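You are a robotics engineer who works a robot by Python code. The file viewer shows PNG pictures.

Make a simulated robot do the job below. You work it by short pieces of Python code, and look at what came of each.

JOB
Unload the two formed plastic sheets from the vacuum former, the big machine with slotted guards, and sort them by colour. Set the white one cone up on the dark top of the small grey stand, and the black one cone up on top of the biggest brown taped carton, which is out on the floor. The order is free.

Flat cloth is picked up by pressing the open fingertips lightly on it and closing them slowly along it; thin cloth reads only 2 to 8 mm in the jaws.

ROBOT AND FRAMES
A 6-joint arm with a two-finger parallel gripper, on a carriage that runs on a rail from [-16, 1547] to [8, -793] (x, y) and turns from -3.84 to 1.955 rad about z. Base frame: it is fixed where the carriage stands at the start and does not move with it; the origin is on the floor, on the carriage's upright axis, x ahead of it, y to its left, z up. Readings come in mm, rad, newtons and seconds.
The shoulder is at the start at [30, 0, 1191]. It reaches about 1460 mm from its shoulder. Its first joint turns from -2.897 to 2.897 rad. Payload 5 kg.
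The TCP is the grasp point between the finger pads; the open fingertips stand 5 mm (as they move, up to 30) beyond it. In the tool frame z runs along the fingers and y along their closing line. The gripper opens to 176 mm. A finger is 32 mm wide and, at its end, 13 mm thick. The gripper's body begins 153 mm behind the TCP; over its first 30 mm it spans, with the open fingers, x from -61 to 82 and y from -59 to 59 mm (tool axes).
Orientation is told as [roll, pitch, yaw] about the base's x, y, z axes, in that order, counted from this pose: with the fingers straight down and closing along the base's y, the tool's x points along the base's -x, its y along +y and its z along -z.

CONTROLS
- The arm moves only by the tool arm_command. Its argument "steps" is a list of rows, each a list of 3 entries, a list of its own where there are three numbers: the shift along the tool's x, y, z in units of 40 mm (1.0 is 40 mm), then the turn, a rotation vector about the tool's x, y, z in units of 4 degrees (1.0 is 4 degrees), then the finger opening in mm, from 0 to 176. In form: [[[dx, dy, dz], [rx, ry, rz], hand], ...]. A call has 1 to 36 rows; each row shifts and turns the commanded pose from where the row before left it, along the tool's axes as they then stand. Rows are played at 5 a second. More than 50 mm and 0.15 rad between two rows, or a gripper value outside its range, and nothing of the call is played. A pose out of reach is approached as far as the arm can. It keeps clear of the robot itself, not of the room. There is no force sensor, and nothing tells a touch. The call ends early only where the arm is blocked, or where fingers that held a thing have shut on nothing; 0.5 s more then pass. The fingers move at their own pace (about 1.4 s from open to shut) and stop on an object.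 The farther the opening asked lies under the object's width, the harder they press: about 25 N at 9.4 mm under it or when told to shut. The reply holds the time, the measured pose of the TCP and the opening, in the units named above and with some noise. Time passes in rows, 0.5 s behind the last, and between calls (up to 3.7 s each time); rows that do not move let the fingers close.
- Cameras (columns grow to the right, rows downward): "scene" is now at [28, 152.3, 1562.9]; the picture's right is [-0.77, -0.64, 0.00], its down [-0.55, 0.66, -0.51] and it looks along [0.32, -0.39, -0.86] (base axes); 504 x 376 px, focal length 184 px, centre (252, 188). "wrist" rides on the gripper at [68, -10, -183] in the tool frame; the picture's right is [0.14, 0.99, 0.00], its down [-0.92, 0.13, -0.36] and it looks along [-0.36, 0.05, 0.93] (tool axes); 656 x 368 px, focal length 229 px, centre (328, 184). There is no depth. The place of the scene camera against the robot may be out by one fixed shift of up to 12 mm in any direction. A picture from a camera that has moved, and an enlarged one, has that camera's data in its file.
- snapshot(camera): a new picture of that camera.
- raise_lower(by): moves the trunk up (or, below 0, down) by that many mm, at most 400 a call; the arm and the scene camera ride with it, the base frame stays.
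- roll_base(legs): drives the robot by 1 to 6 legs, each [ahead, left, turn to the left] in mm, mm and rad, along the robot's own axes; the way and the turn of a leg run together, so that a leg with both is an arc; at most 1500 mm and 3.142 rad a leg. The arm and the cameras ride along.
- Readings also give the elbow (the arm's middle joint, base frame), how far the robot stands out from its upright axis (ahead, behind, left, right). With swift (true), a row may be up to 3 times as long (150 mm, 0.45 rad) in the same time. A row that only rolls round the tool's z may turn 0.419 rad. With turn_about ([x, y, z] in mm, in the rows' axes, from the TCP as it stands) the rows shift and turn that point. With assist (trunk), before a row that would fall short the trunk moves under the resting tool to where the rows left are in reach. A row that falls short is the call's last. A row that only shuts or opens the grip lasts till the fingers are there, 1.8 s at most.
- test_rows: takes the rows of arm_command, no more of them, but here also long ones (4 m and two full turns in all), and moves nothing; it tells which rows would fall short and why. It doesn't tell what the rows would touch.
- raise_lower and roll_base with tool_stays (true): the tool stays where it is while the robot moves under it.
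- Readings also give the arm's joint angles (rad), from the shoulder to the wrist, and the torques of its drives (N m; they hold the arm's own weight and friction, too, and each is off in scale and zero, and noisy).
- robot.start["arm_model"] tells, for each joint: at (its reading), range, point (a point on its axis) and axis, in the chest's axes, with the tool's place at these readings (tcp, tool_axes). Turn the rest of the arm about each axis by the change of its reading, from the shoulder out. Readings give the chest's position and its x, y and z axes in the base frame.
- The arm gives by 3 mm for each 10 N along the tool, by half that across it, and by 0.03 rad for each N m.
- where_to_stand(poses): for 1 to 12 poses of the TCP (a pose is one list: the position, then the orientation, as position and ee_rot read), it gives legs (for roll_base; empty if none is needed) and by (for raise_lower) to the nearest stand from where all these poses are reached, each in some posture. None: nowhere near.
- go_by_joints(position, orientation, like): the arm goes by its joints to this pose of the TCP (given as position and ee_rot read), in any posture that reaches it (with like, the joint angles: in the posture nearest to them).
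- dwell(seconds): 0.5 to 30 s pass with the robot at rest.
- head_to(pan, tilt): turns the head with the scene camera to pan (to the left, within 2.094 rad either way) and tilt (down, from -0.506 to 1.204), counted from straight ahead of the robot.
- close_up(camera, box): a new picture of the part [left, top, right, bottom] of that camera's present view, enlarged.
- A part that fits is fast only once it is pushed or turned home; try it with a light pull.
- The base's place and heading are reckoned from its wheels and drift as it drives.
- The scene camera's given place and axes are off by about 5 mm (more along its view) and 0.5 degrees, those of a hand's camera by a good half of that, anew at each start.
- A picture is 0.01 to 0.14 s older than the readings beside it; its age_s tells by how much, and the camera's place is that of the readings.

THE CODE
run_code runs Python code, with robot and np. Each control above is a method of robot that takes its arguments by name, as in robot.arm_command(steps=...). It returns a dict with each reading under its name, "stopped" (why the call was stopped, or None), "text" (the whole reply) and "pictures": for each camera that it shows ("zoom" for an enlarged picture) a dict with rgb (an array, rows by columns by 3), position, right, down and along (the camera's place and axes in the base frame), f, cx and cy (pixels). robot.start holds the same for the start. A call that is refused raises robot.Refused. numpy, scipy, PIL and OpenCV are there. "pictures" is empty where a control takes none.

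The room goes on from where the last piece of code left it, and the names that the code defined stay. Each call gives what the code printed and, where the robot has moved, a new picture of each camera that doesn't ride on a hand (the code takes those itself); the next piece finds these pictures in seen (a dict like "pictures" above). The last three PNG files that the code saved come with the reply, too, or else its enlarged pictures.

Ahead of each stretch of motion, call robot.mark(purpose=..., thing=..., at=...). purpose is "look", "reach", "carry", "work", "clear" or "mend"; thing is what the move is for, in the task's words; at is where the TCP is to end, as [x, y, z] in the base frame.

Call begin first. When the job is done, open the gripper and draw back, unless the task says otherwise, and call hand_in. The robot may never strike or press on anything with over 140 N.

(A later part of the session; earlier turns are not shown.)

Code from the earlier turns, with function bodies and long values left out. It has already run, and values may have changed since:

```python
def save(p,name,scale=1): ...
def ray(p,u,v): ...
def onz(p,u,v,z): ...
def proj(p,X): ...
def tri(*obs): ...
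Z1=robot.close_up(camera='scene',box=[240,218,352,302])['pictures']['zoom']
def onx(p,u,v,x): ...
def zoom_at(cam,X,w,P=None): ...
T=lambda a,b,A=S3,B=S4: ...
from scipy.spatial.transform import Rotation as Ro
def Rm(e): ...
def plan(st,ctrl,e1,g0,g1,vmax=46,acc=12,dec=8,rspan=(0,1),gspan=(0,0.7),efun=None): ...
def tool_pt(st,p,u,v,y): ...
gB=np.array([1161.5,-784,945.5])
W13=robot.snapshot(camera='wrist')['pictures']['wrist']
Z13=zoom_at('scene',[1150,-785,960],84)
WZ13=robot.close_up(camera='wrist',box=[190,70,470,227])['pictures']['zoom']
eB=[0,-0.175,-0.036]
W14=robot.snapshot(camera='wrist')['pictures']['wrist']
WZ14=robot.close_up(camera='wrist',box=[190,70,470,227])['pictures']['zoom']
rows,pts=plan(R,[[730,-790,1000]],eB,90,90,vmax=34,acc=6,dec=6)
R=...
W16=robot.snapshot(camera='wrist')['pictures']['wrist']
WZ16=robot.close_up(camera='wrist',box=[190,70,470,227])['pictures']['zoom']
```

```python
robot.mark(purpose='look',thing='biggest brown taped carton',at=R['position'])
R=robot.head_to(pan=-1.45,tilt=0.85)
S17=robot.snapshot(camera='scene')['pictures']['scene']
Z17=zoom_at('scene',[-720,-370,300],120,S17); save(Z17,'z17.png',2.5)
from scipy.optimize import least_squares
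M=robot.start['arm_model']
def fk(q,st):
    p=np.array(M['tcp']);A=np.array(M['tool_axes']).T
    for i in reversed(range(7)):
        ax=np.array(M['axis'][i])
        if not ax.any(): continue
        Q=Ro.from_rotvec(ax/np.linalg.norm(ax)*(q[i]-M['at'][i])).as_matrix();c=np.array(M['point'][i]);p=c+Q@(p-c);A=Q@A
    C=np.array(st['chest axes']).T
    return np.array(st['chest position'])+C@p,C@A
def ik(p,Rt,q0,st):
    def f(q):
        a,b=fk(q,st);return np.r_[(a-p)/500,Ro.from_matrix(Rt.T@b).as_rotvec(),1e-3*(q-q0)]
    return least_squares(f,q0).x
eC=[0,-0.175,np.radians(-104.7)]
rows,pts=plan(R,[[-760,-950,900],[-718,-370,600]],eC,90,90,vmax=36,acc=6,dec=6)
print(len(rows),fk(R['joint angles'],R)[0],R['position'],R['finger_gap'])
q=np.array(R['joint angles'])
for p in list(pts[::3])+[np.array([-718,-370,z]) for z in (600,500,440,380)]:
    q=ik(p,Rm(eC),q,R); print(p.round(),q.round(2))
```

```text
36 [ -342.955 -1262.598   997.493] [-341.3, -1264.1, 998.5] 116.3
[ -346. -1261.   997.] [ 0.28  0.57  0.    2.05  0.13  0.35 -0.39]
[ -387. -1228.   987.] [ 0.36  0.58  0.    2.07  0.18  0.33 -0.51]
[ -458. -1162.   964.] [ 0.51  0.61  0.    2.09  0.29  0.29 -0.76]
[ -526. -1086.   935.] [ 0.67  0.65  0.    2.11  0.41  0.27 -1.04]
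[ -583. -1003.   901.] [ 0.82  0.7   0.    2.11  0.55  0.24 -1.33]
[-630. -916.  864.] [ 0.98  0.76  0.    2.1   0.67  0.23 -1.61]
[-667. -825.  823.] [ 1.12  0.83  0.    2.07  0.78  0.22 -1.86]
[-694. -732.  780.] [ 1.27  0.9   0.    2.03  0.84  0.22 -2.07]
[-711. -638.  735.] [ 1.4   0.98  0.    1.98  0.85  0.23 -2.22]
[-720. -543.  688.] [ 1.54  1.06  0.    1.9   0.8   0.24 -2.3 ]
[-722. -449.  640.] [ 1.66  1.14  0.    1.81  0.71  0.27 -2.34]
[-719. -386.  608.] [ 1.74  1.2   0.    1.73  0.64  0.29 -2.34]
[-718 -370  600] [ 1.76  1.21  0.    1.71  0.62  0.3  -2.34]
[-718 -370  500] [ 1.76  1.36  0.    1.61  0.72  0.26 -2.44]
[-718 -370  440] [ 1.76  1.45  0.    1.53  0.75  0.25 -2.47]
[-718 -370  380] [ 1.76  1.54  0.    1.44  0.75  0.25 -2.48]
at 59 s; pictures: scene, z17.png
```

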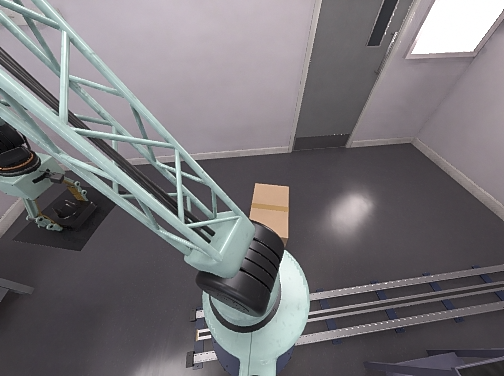

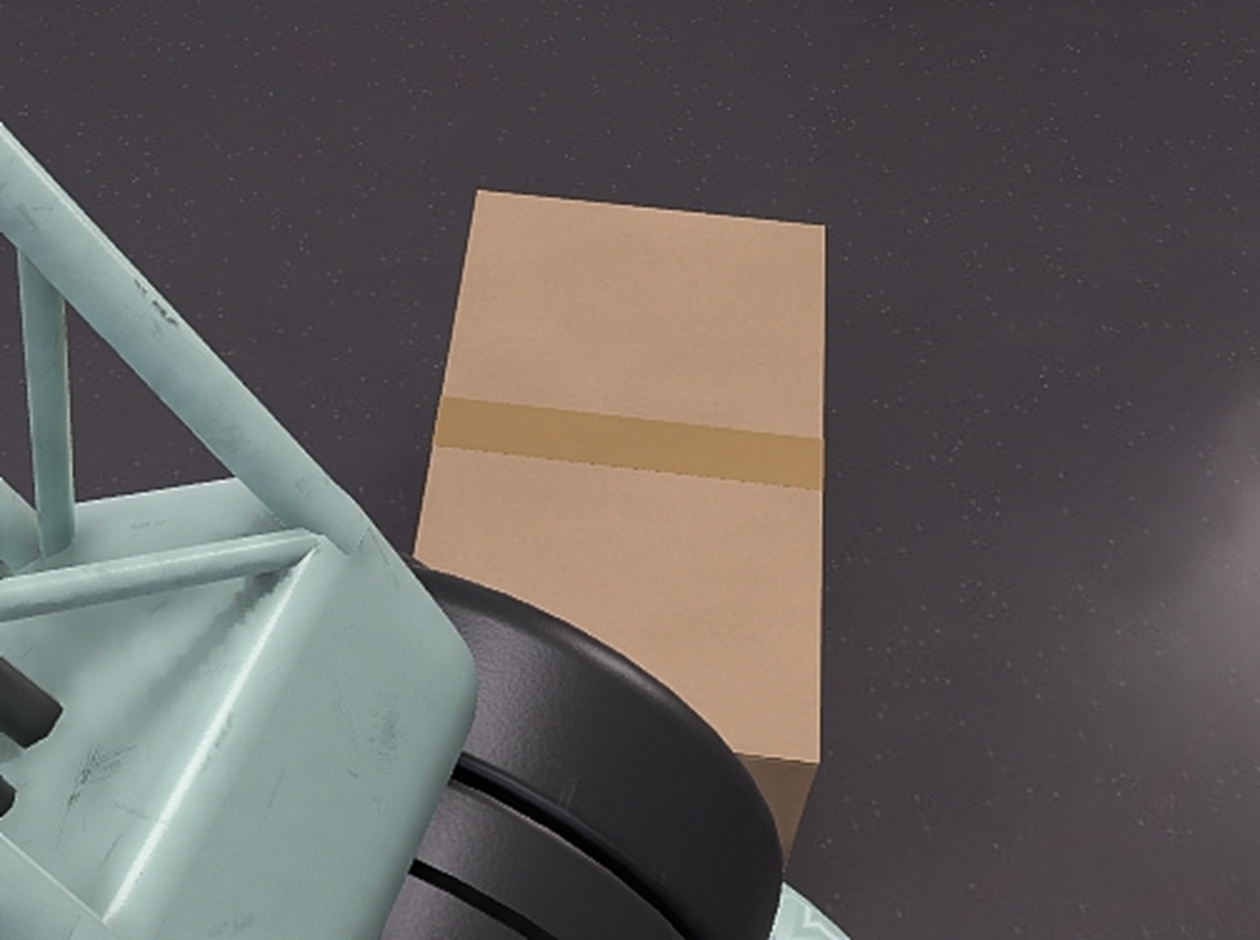

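```python
CC=[tri((Z17,a[0]/2.5,a[1]/2.5),(Z1,b[0]/2,b[1]/2)) for a,b in [((478,190),(667,86)),((825,226),(858,376)),((819,763),(268,544))]]
print(CC)
P=[onz(Z17,u/2.5,v/2.5,350) for u,v in [(478,190),(825,226),(819,763)]]
cen=(P[0]+P[2])/2; ang=np.degrees(np.arctan2(*(P[2]-P[1])[1::-1])); print(np.round(P),cen,ang)
if np.linalg.norm(cen[:2]-[-720,-370])<45:
    eC=[0,-0.175,np.radians(ang-90)]
    rows,pts=plan(R,[[-760,-950,900],[cen[0]+6,cen[1],600]],eC,90,90,vmax=37,acc=6,dec=6)
    t=robot.test_rows(steps=rows[:36]); print(len(rows),t['text'])
    if len(rows)<=36 and 'every row' in t['text']:
        robot.mark(purpose='carry',thing='black formed plastic sheet',at=[round(cen[0]+6),round(cen[1]),383])
        R=robot.arm_command(steps=rows); print(R['text'],R['stopped'])
        W18=robot.snapshot(camera='wrist')['pictures']['wrist']; save(W18,'w18.png',2)
        R18=R
```

```text
[(array([-1006.5,  -456.3,   339.7]), [0.3, 0.3]), (array([-929.1, -165.6,  341.6]), [0.3, 0.3]), (array([-443.8, -292.1,  342. ]), [0.0, 0.0])]
[[-997. -458.  350.]
 [-921. -169.  350.]
 [-440. -294.  350.]] [-718.761 -375.924  350.   ] -14.610708827868777
35 every row is in reach
t: 66.0
position: [-713.1, -376.1, 601.3]
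ee_rot: [-0.003, -0.172, -1.826]
finger_gap: 116.3
joint angles: [1.752, 1.206, 0.0, 1.733, 0.656, 0.283, -2.372]
joint torques: [-1.32, -53.94, 1.08, -6.01, 0.29, 0.84, -0.4]
elbow: [-569.7, -376.3, 1381.0]
joints allow a turn about the tool's z of: [5.411, -0.698]
trunk travel left (down, up): [-158.0, 192.0]
robot x, y, heading: [7.4, -600.8, -1.803]
stands out: [442.0, 2339.0, 277.0, 840.0]
chest position: [4.7, -601.3, 1191.6]
chest axes: [[-0.2343, -0.9722, -0.0001], [0.9722, -0.2343, 0.0], [0.0, -0.0001, 1.0]]
head pan, tilt: [-1.45, 0.85] None
at 66 s; pictures: scene, w18.png
```

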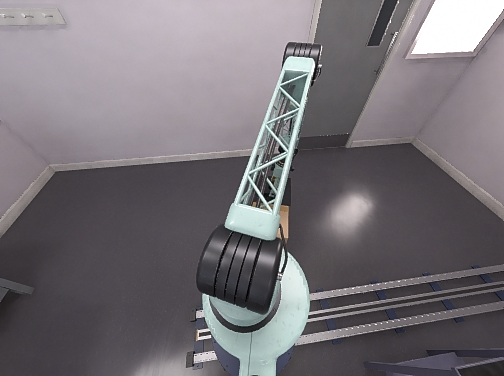

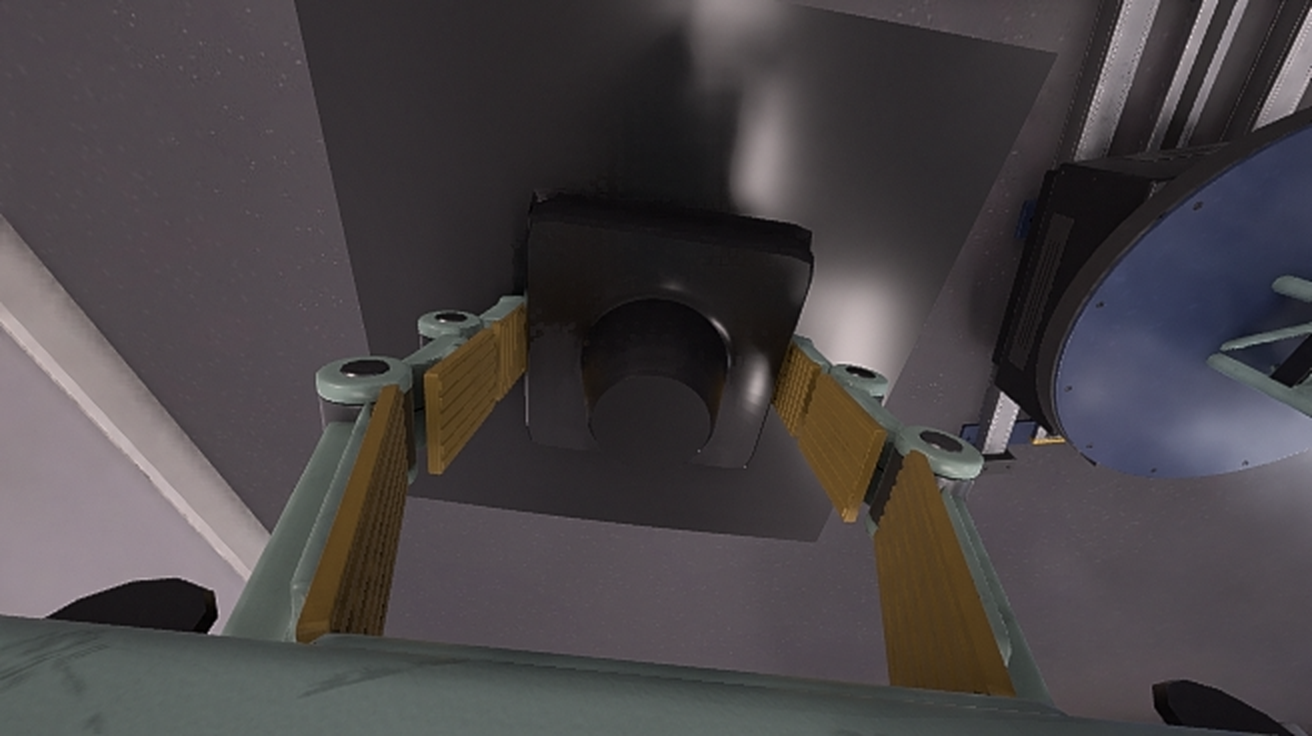

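```python
rows,pts=plan(R,[[-718,-377,440]],eC,90,90,vmax=28,acc=6,dec=6)
R=robot.arm_command(steps=rows); print(R['text'],R['stopped']); R19=R
W19=robot.snapshot(camera='wrist')['pictures']['wrist']; save(W19,'w19.png',2)
Z19=zoom_at('scene',[-720,-370,350],90); save(Z19,'z19.png',2.5)
```

```text
t: 68.6
position: [-716.4, -376.5, 438.1]
ee_rot: [-0.004, -0.174, -1.826]
finger_gap: 116.3
joint angles: [1.751, 1.45, 0.0, 1.541, 0.785, 0.246, -2.505]
joint torques: [0.01, -55.33, 0.99, -4.58, 0.04, 0.99, -0.26]
elbow: [-600.0, -367.8, 1225.5]
joints allow a turn about the tool's z of: [5.411, -0.524]
trunk travel left (down, up): [-158.0, 192.0]
robot x, y, heading: [7.4, -600.8, -1.803]
stands out: [442.0, 2339.0, 277.0, 843.0]
chest position: [4.6, -601.3, 1191.7]
chest axes: [[-0.2343, -0.9722, 0.0], [0.9722, -0.2343, 0.0001], [-0.0001, 0.0, 1.0]]
head pan, tilt: [-1.45, 0.85] None
at 69 s; pictures: scene, w19.png, z19.png
```

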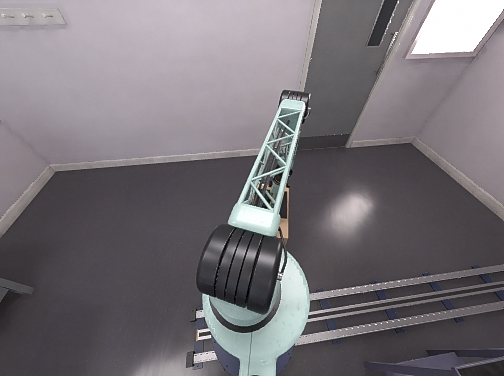

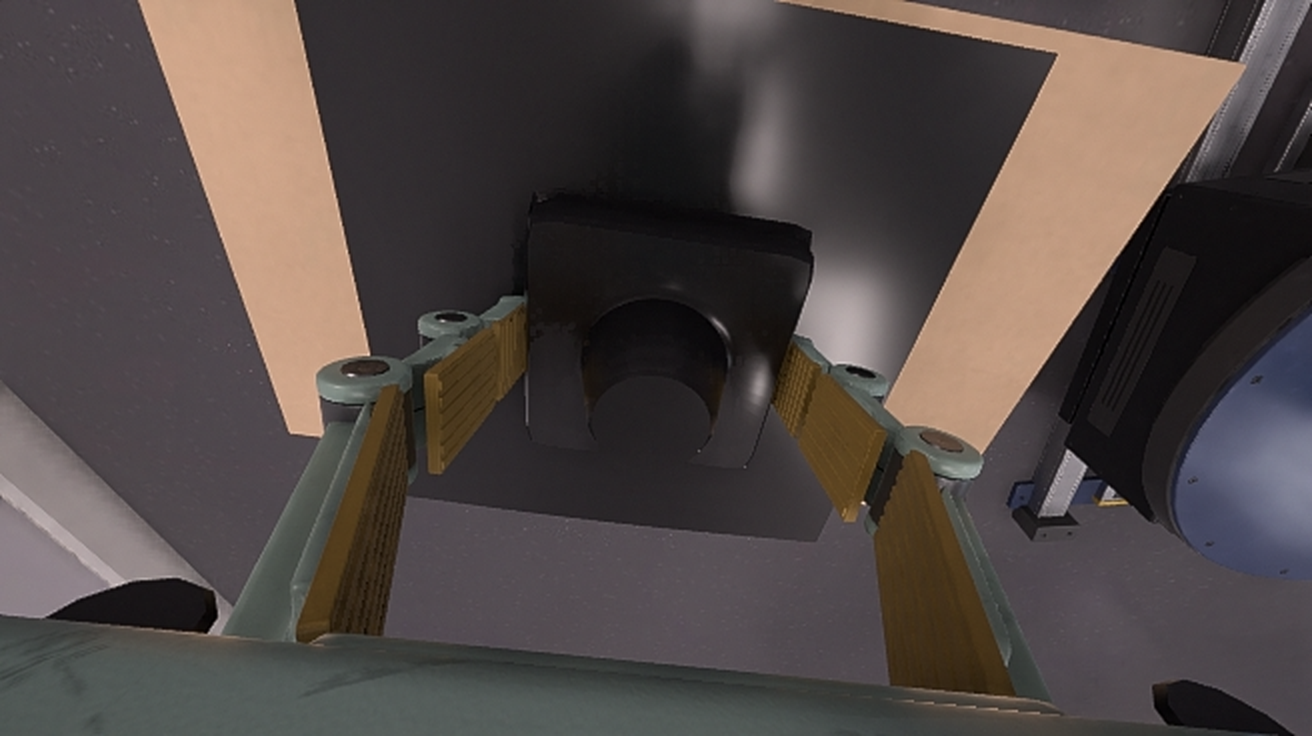

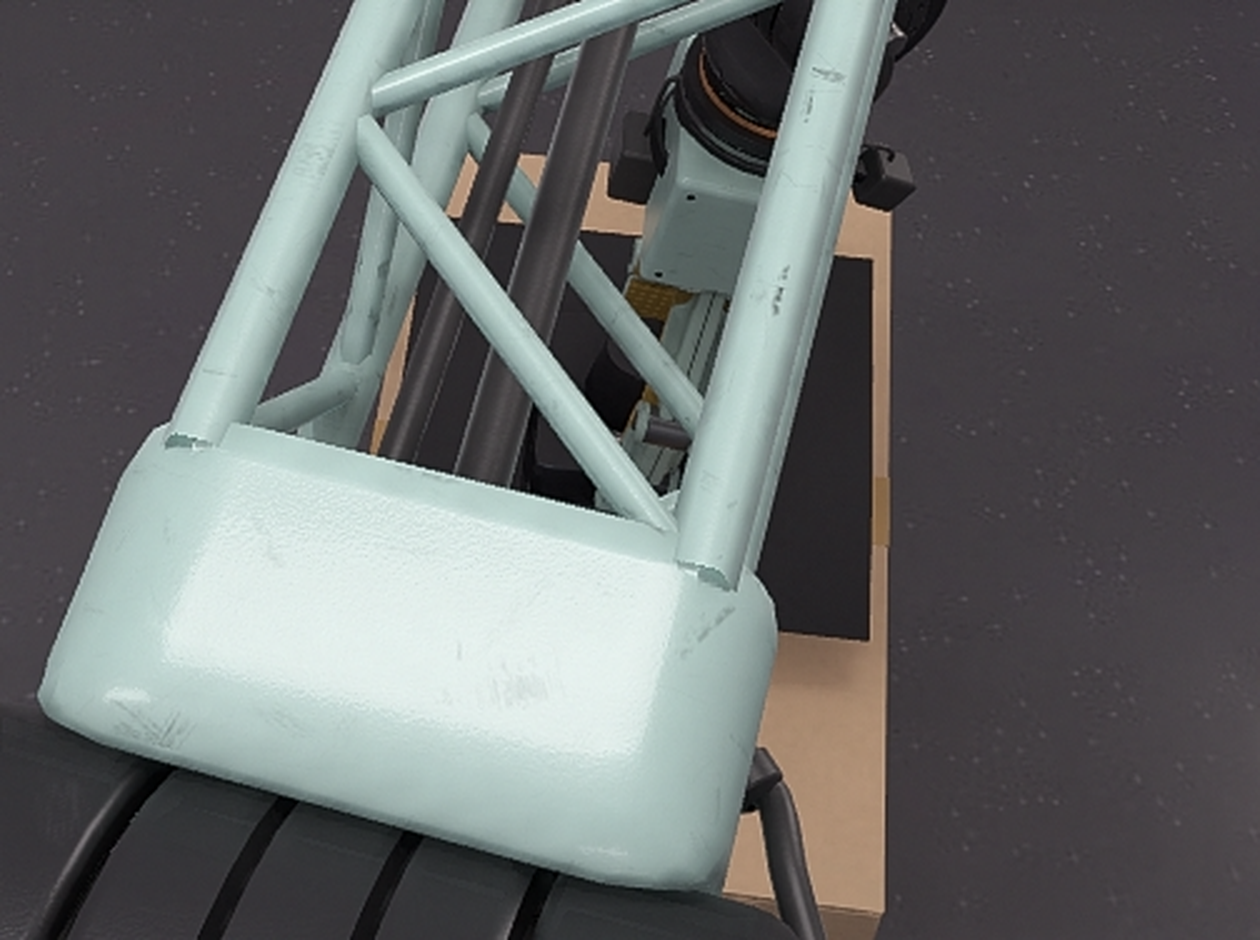

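```python
for z in (335,342,350,357):
    A=onz(W19,1246/2,64/2,z);B=onz(W19,288/2,433/2,z)
    P=[onz(Z17,u/2.5,v/2.5,z) for u,v in [(478,190),(819,763)]]
    print(z,A,B,'diag wrist',round(np.linalg.norm(A-B),1),'scene',round(np.linalg.norm(P[0]-P[1]),1),'centre',(A+B)/2)
for dz in (28,32,36):
    z=R['position'][2]-dz
    A=onz(W19,1058/2,54/2,z);B=onz(W19,817/2,542/2,z);C=onz(W19,296/2,0,z);D=onz(W19,369/2,355/2,z)
    e=(B-A)/np.linalg.norm(B-A);n=np.array([e[1],-e[0],0])
    print(dz,A,B,np.linalg.norm(A-B),(C-A)@n,(D-A)@n,'centre',(A+B)/2+n*133.5,np.degrees(np.arctan2(e[1],e[0])))
print('sheet corner',tri((W19,1058/2,54/2),(Z19,869/2.5,641/2.5)),'carton corner',tri((W19,1246/2,64/2),(Z19,883/2.5,911/2.5)))
A=onz(W19,1246/2,64/2,348);B=onz(W19,985/2,451/2,348);C=onz(W19,905/2,0,348);print(np.degrees(np.arctan2(*(B-A)[1::-1])),np.degrees(np.arctan2(*(A-C)[1::-1])))
```

```text
335 [-424.928 -299.255  335.   ] [-1022.95   -470.022   335.   ] diag wrist 621.9 scene 587.9 centre [-723.939 -384.638  335.   ]
342 [-432.022 -298.696  342.   ] [-1014.688  -465.078   342.   ] diag wrist 606.0 scene 584.6 centre [-723.355 -381.887  342.   ]
350 [-440.13  -298.058  350.   ] [-1005.246  -459.428   350.   ] diag wrist 587.7 scene 580.8 centre [-722.688 -378.743  350.   ]
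357 [-447.224 -297.499  357.   ] [-996.984 -454.484  357.   ] diag wrist 571.7 scene 577.5 centre [-722.104 -375.992  357.   ]
28 [-565.893 -282.478  410.1  ] [-633.136 -536.382  410.1  ] 262.6564407073532 264.5967047767092 265.66336312284744 centre [-728.566 -375.253  410.1  ] -104.83338498771519
32 [-563.153 -282.579  406.1  ] [-631.757 -541.625  406.1  ] 267.97606482294515 269.9556253797818 271.04388693293043 centre [-726.506 -377.925  406.1  ] -104.83338498771516
36 [-560.413 -282.68   402.1  ] [-630.379 -546.868  402.1  ] 273.2956889385371 275.3145459828543 276.42441074301337 centre [-724.447 -380.597  402.1  ] -104.83338498771518
sheet corner (array([-564. , -281.2,  408.1]), [1.4, 1.4]) carton corner (array([-440.3, -296.3,  350.8]), [1.8, 1.8])
-104.67155954227734 -15.200833336385719
at 69 s; pictures: none, as the robot has not moved
```

```python
rows,pts=plan(R,[[-712,-378,382.5]],eC,90,90,vmax=16,acc=6,dec=3.5)
robot.mark(purpose='carry',thing='black formed plastic sheet',at=[-712,-378,382.5])
R=robot.arm_command(steps=rows); print(R['text'],R['stopped']); R20=R
W20=robot.snapshot(camera='wrist')['pictures']['wrist']; save(W20,'w20.png',2)
Z20=zoom_at('scene',[-720,-370,350],90); save(Z20,'z20.png',2.5)
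```

```text
t: 70.3
position: [-713.1, -379.3, 382.9]
ee_rot: [0.0, -0.178, -1.825]
finger_gap: 116.3
joint angles: [1.751, 1.534, 0.0, 1.466, 0.806, 0.244, -2.527]
joint torques: [-2.03, -54.63, 0.63, -3.68, 0.71, 0.84, -1.13]
elbow: [-594.5, -364.9, 1171.1]
joints allow a turn about the tool's z of: [5.585, -0.524]
trunk travel left (down, up): [-158.0, 192.0]
robot x, y, heading: [7.4, -600.8, -1.803]
stands out: [442.0, 2339.0, 277.0, 839.0]
chest position: [4.7, -601.3, 1191.7]
chest axes: [[-0.2343, -0.9722, 0.0], [0.9722, -0.2343, 0.0], [0.0, 0.0, 1.0]]
head pan, tilt: [-1.45, 0.85] None
at 70 s; pictures: scene, w20.png, z20.png
```

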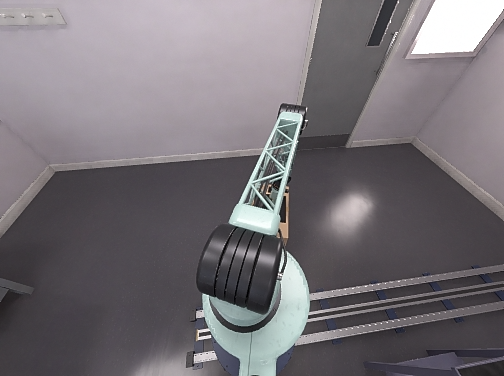

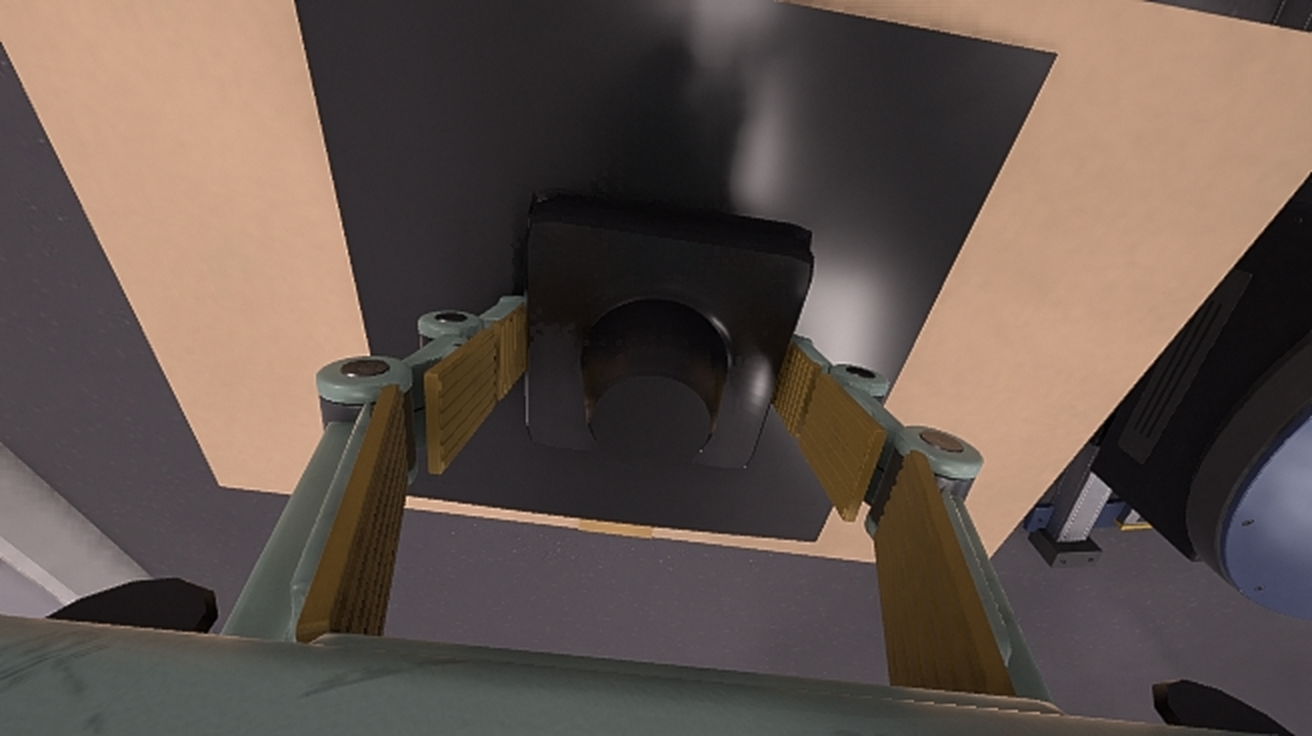

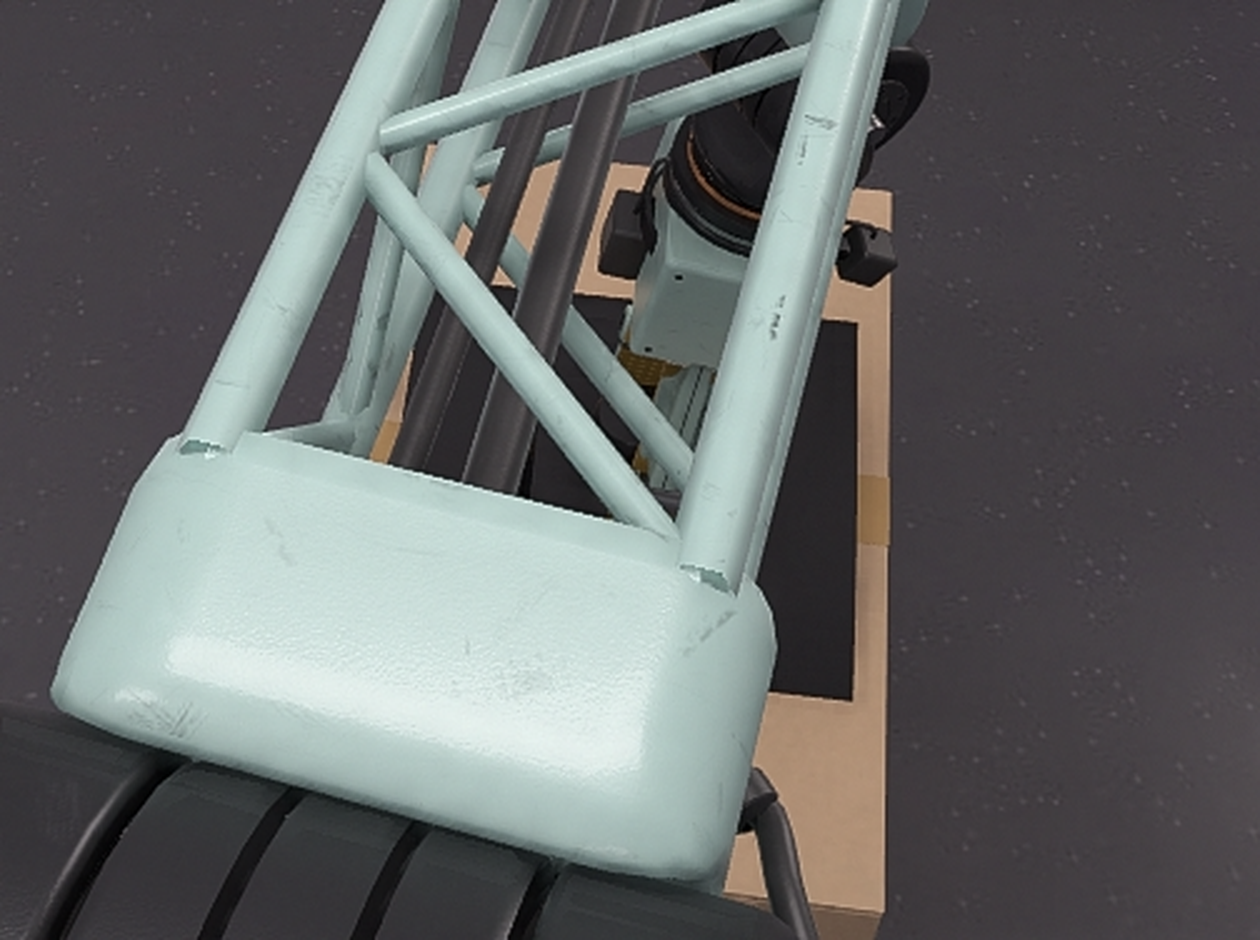

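```python
up=[-710,-366,580]
robot.mark(purpose='clear',thing='black formed plastic sheet',at=up)
rows,pts=plan(R,[up],eC,145,176,vmax=40,acc=10,dec=10,gspan=(0,0.6))
R=robot.arm_command(steps=[[[0,0,0],[0,0,0],142]]+rows); print(R['text'],R['stopped'])
W21=robot.snapshot(camera='wrist')['pictures']['wrist']; save(W21,'w21.png',2)
Z21=zoom_at('scene',[-720,-370,350],90); save(Z21,'z21.png',2.5)
```

```text
t: 73.1
position: [-709.7, -362.8, 580.9]
ee_rot: [0.003, -0.174, -1.827]
finger_gap: 175.6
joint angles: [1.768, 1.239, 0.0, 1.703, 0.641, 0.29, -2.372]
joint torques: [-0.64, -53.1, 1.09, -5.02, -0.01, 0.97, -0.12]
elbow: [-571.9, -368.3, 1362.7]
joints allow a turn about the tool's z of: [5.411, -0.698]
trunk travel left (down, up): [-158.0, 192.0]
robot x, y, heading: [7.4, -600.8, -1.803]
stands out: [442.0, 2339.0, 277.0, 871.0]
chest position: [4.8, -601.3, 1191.6]
chest axes: [[-0.2343, -0.9722, 0.0], [0.9722, -0.2343, -0.0001], [0.0001, 0.0, 1.0]]
head pan, tilt: [-1.45, 0.85] None
at 73 s; pictures: scene, w21.png, z21.png
```

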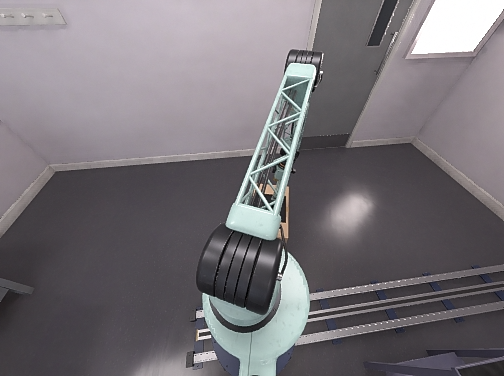

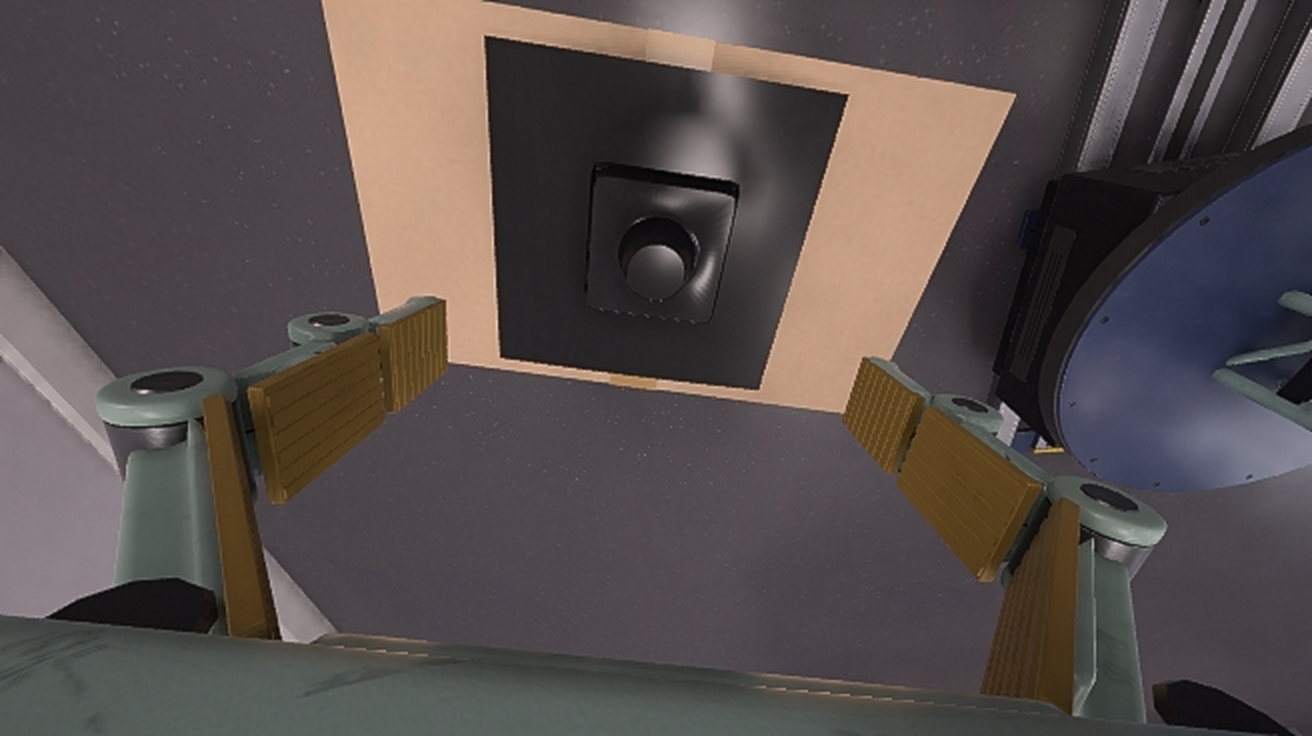

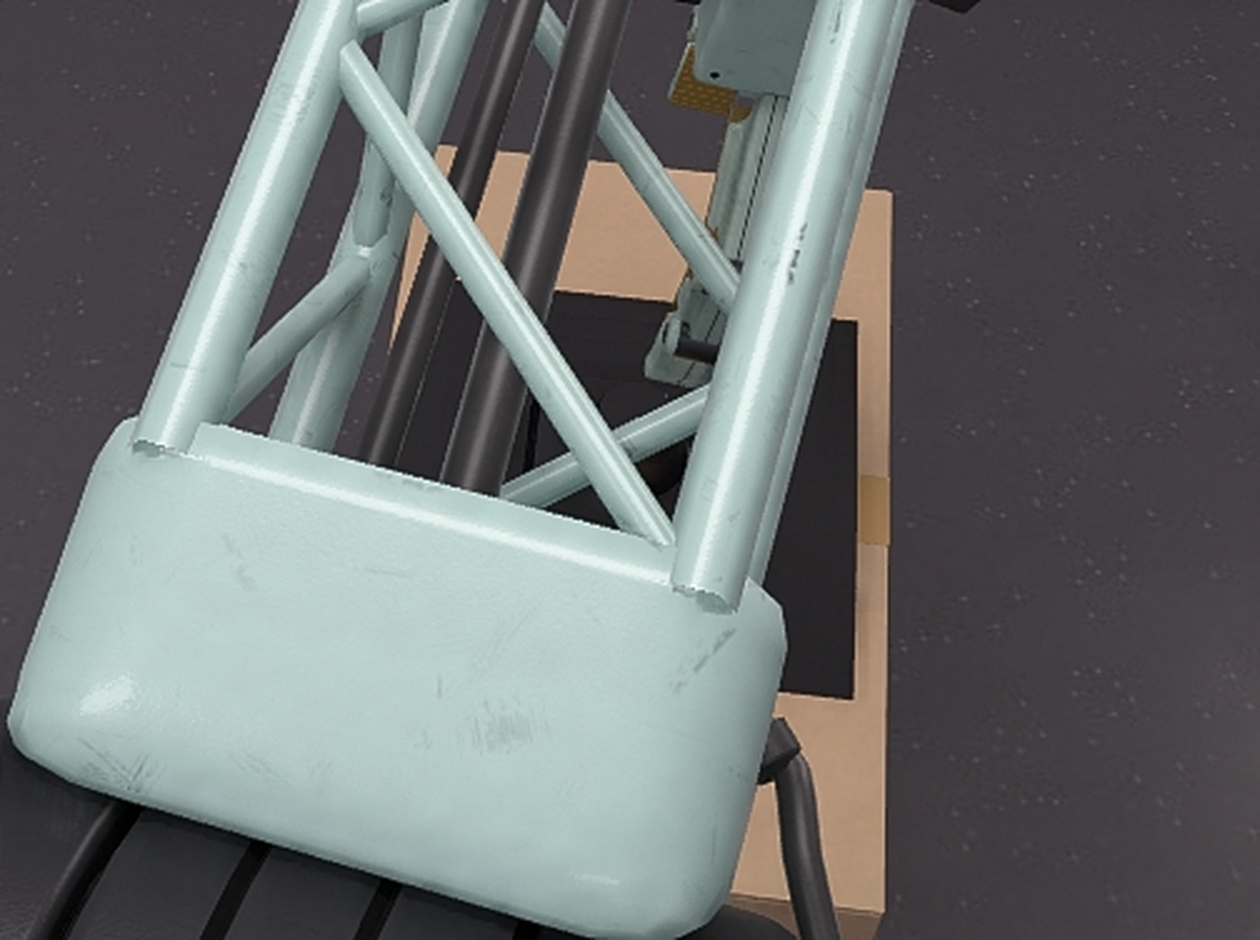

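Request:
hand_in()

```text
Handed in.
```

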